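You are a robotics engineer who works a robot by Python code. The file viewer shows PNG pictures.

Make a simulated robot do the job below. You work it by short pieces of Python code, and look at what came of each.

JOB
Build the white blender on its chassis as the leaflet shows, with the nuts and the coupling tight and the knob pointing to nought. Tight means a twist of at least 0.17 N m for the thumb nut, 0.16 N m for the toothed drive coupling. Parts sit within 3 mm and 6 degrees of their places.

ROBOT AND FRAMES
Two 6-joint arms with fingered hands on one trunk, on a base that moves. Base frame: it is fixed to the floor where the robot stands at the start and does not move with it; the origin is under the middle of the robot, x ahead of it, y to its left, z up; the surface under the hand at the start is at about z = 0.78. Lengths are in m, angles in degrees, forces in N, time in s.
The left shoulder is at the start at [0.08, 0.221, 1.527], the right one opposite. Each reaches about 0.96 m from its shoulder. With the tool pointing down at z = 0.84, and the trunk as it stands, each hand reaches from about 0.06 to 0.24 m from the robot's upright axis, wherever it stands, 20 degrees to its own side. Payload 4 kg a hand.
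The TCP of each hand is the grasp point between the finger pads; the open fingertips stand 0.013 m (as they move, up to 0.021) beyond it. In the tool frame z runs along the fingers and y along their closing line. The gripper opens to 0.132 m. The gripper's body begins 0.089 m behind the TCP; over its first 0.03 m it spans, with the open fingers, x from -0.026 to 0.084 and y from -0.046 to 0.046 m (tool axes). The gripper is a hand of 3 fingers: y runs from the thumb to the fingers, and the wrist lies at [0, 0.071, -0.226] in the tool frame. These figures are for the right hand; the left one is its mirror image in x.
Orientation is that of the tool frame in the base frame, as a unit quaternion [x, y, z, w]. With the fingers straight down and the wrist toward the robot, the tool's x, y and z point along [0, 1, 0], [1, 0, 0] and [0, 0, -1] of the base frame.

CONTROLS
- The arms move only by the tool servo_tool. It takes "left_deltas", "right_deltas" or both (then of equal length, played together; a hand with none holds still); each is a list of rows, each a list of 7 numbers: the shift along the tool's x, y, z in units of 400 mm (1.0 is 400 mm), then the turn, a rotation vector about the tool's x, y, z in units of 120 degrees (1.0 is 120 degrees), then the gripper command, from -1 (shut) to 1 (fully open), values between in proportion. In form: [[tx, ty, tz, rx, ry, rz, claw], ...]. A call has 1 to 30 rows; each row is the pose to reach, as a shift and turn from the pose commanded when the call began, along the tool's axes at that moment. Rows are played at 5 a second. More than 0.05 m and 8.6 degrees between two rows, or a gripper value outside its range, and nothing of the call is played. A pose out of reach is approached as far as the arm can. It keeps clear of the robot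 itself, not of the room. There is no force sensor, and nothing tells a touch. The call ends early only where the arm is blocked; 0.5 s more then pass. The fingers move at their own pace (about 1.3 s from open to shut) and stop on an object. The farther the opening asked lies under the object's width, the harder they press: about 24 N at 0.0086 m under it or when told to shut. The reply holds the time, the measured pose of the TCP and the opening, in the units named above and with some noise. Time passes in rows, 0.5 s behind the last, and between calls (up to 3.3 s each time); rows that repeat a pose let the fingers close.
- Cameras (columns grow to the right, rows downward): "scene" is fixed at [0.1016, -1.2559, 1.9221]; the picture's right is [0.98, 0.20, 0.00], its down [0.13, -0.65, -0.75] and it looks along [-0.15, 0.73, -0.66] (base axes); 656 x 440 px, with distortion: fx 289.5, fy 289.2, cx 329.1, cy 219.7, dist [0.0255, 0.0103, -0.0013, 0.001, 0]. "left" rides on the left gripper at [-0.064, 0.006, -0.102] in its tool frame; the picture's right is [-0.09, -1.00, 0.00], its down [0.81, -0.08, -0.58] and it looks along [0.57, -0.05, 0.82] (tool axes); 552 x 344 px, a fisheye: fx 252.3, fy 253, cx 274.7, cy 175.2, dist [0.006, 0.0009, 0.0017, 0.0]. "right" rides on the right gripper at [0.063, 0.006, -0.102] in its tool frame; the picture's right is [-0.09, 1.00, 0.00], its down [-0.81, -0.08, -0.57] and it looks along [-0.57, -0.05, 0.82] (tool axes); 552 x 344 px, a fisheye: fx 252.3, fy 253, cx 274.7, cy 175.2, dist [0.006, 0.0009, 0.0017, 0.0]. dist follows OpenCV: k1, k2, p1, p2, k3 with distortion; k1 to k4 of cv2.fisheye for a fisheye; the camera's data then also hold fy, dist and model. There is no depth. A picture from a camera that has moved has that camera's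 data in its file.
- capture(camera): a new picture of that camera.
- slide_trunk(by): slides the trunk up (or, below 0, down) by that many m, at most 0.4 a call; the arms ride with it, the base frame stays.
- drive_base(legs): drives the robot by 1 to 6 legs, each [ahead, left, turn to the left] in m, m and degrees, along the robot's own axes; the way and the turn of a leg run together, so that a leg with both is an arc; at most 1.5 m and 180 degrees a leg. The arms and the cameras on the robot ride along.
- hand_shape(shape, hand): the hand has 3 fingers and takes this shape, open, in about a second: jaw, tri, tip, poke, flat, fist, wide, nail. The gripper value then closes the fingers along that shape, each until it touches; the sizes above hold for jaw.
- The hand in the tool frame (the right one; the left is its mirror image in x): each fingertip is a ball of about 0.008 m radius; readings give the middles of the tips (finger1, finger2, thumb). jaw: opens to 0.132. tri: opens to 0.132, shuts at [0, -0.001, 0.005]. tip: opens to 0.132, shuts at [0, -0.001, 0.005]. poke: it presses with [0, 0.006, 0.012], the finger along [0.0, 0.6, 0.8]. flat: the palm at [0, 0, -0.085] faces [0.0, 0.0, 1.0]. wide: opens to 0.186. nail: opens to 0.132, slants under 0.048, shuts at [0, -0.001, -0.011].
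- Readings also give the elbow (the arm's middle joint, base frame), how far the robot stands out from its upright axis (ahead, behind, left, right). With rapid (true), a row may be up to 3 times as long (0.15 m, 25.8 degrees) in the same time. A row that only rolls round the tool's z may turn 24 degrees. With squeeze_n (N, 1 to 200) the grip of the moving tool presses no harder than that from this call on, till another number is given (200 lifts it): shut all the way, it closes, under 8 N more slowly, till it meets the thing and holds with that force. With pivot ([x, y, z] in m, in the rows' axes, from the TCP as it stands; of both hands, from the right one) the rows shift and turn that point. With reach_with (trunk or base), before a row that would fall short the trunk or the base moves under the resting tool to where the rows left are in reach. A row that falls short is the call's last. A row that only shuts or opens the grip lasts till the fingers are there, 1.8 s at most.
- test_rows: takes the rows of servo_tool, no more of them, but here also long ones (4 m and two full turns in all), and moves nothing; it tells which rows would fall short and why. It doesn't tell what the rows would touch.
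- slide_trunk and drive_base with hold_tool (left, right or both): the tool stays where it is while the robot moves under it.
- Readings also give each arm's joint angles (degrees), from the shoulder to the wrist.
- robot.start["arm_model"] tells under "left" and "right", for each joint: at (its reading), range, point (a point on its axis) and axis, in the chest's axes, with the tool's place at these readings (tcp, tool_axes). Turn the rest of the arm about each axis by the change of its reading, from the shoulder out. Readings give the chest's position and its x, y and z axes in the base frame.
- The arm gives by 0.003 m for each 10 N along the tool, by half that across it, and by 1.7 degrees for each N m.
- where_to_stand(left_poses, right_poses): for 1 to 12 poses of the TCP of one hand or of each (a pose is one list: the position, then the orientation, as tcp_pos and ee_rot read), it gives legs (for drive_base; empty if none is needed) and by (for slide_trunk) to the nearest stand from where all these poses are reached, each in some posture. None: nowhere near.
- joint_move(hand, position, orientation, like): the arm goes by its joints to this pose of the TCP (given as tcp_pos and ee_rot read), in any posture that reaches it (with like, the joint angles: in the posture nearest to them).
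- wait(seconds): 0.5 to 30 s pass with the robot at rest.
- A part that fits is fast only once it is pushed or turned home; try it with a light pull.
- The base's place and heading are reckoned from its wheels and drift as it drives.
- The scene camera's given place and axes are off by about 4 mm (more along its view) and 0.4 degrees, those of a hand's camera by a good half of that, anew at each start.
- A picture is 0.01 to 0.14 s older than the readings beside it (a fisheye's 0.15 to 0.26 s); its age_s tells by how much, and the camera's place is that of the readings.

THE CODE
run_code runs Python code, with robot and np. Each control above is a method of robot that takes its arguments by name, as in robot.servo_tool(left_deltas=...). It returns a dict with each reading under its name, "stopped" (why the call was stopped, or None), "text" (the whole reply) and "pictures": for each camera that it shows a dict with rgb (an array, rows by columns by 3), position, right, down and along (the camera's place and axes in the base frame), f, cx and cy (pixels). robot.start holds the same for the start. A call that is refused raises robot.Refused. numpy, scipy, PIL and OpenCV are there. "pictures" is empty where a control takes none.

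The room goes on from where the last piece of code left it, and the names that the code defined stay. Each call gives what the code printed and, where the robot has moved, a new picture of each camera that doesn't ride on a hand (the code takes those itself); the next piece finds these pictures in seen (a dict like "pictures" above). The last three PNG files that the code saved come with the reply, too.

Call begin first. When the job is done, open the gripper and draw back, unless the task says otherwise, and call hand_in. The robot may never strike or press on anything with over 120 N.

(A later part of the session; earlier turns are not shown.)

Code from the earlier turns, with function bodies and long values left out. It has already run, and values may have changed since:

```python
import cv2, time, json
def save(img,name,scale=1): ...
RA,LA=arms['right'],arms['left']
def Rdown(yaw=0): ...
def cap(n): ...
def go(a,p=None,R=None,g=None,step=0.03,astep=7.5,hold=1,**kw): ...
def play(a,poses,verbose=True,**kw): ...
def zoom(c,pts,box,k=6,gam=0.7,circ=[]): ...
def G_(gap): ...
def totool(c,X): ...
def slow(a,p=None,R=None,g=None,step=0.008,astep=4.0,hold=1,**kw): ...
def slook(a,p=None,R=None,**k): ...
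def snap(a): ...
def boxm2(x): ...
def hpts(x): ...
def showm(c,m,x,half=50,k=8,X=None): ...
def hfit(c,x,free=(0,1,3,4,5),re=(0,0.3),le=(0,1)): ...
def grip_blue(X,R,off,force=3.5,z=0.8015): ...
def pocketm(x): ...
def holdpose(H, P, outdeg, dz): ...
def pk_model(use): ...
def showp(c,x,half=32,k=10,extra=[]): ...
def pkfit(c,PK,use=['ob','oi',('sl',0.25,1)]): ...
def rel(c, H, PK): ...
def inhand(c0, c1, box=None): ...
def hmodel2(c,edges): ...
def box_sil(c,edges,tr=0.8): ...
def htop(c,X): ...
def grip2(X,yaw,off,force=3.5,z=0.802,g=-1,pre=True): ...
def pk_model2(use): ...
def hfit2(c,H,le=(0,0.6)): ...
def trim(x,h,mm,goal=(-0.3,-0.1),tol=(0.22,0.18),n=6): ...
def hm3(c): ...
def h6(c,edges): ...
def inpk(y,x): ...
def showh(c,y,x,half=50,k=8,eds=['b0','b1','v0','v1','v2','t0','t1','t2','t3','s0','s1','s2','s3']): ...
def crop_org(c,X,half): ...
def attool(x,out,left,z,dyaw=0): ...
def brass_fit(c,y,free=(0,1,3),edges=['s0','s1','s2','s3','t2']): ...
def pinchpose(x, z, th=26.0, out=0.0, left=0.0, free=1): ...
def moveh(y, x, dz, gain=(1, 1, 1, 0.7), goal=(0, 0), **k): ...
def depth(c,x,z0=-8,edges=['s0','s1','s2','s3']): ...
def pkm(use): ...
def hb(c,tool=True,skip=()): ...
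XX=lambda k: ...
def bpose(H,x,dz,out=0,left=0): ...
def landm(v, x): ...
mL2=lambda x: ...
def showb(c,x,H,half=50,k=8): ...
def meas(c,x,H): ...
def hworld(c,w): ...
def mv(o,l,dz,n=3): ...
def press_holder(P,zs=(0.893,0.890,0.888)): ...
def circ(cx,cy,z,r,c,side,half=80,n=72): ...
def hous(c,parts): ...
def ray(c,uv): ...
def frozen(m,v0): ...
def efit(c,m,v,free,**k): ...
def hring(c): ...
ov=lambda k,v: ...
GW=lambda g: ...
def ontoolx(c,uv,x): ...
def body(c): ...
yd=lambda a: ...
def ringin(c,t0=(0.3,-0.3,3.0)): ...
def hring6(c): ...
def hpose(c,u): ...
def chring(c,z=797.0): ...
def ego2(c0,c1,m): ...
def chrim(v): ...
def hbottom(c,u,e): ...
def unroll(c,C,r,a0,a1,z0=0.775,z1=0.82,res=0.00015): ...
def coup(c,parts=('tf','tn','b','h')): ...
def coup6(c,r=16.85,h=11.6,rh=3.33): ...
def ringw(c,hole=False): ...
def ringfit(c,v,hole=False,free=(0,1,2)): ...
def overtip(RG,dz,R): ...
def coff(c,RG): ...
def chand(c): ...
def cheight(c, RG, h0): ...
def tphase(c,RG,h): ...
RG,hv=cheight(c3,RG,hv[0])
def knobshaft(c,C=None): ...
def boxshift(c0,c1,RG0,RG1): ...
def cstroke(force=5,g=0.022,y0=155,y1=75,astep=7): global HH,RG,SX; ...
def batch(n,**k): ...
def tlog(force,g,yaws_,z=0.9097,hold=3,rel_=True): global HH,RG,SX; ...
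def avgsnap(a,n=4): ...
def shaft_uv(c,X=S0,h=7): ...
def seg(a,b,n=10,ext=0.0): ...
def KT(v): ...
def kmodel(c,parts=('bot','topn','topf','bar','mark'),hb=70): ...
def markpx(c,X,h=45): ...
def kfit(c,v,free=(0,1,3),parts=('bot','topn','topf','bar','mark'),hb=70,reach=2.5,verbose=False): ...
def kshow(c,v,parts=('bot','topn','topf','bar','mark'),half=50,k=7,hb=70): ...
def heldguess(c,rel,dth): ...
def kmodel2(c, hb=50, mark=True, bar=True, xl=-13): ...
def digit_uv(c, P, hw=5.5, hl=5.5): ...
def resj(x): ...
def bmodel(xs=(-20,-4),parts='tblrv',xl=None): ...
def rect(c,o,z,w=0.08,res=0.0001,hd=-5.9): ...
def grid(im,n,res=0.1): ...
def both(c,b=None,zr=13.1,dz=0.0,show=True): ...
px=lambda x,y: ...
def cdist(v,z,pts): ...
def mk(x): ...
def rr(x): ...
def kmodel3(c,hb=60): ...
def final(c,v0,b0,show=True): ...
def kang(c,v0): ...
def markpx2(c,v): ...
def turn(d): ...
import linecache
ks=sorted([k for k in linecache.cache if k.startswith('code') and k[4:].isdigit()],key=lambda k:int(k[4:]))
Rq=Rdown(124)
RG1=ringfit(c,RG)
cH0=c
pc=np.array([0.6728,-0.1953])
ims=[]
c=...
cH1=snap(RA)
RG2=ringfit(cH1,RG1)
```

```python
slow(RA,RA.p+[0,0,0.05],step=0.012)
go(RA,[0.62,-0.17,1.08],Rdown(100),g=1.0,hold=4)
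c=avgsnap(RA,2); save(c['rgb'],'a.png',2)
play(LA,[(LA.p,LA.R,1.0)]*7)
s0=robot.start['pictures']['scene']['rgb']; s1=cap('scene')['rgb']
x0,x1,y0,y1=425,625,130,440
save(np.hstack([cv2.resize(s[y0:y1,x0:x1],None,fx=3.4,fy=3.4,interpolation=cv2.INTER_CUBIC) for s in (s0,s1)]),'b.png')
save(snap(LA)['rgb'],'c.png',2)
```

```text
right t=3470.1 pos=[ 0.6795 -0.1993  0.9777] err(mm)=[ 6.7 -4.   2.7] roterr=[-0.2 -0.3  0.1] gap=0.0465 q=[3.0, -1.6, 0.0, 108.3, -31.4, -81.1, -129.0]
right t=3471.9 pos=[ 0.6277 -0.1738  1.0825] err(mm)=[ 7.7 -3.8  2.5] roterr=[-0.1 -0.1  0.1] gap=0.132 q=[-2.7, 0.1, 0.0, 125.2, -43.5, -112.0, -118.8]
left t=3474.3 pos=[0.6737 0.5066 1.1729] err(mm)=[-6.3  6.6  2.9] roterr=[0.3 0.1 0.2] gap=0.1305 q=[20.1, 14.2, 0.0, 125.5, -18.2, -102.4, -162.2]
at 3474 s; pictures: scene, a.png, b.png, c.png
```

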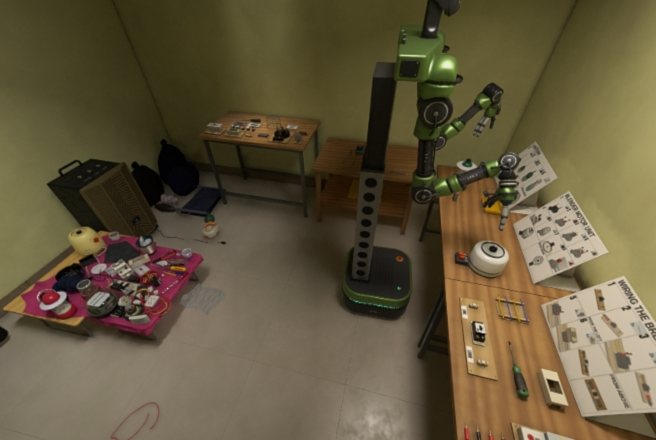

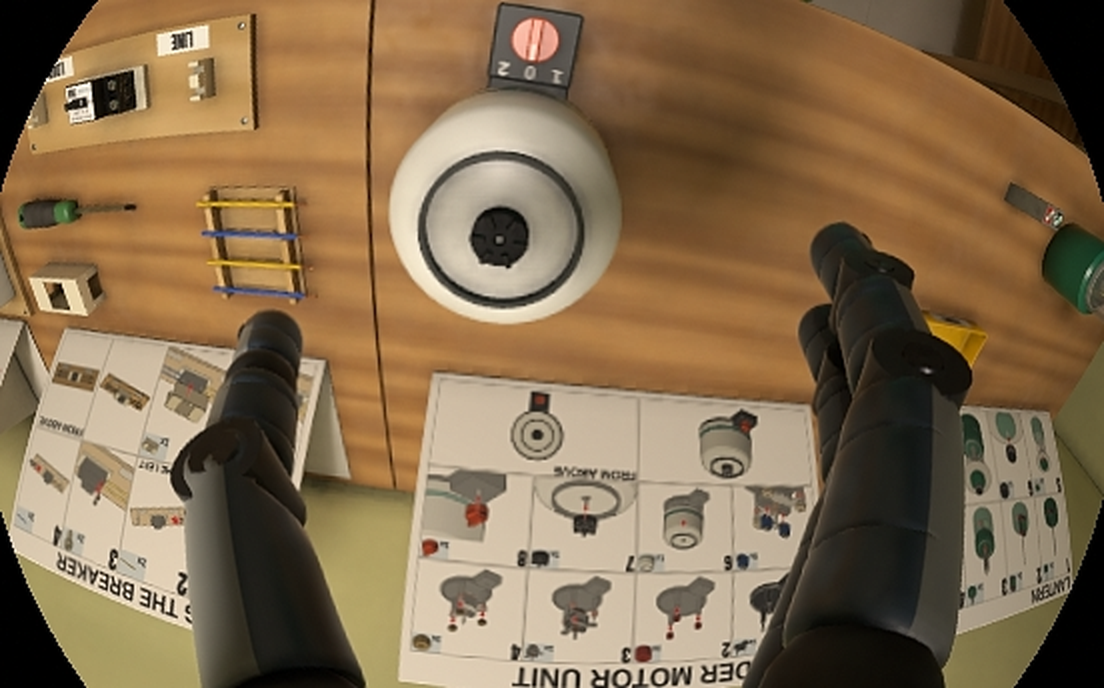

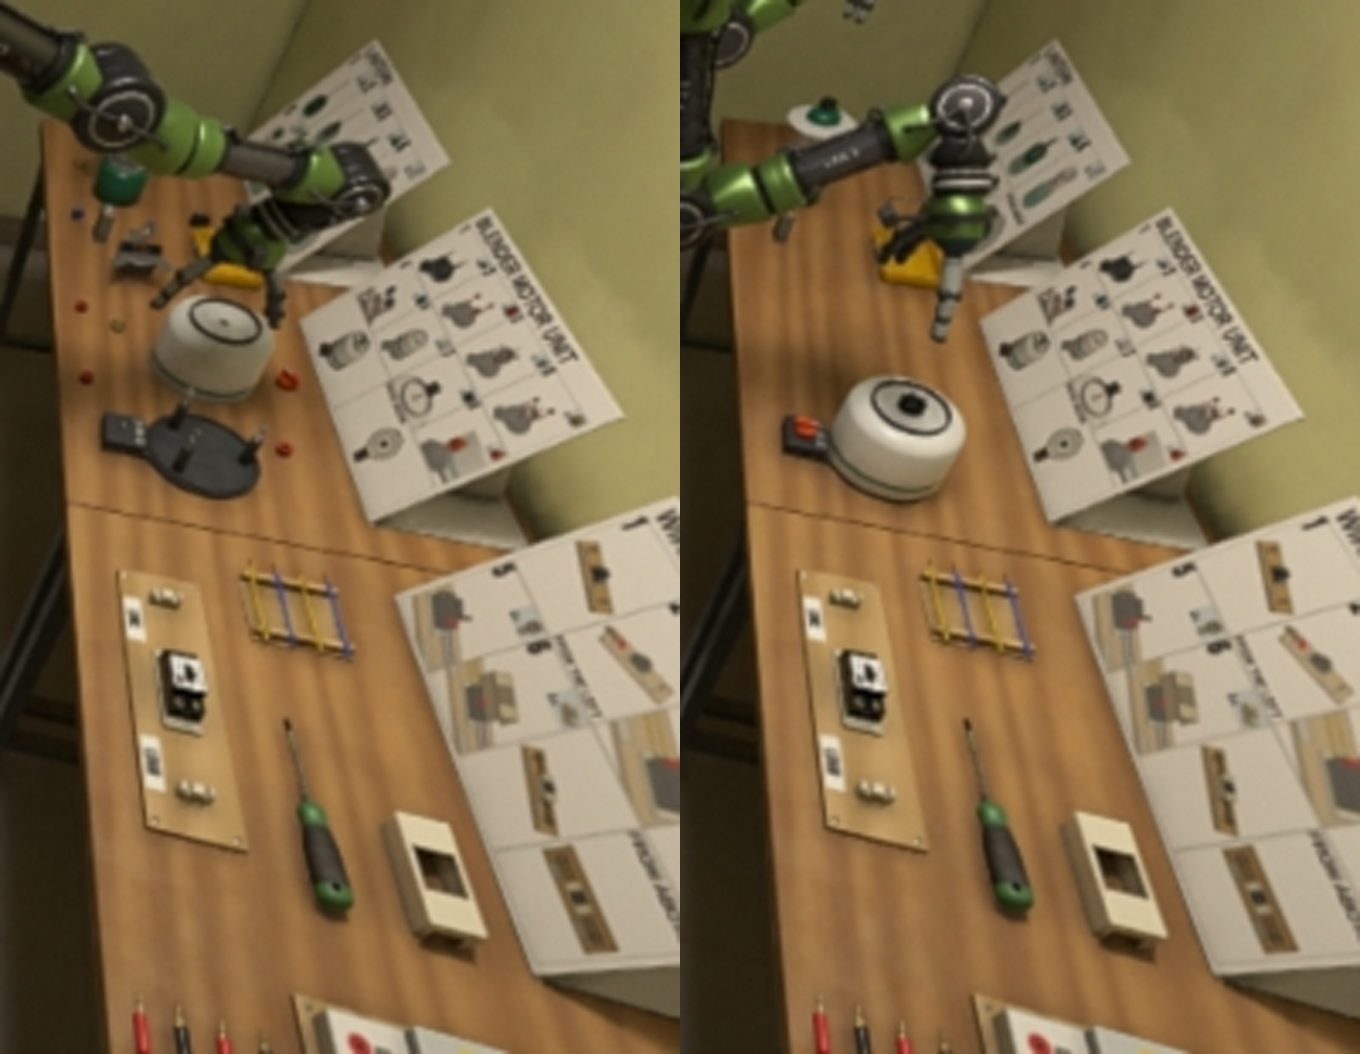

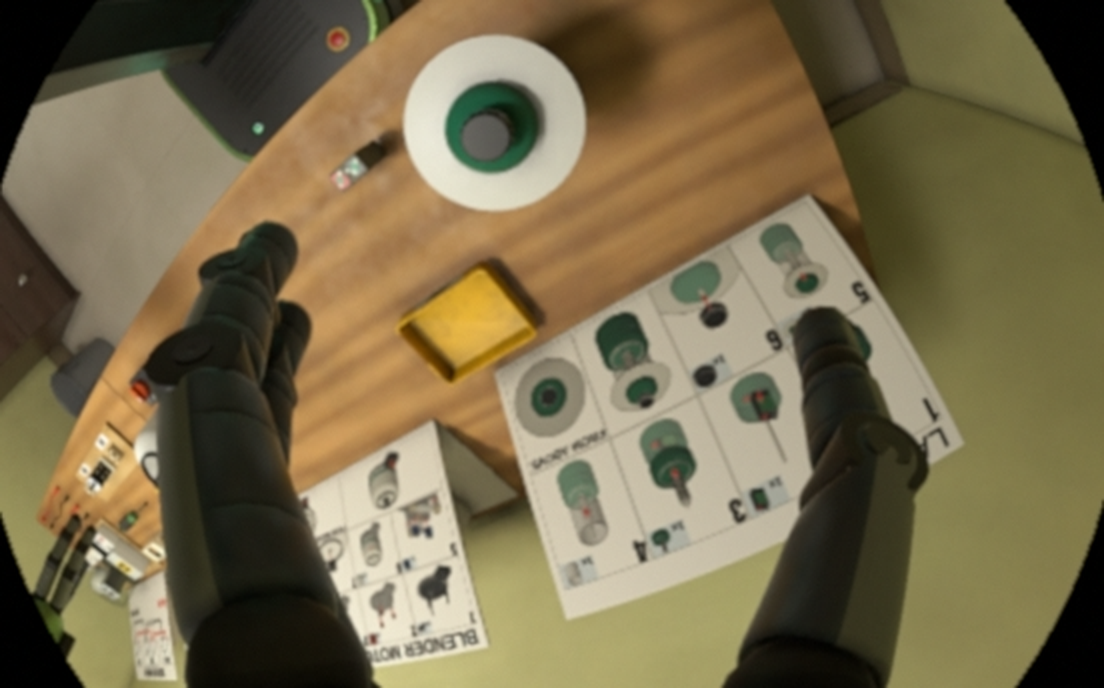

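Request:
hand_in()

```text
Handed in.
```

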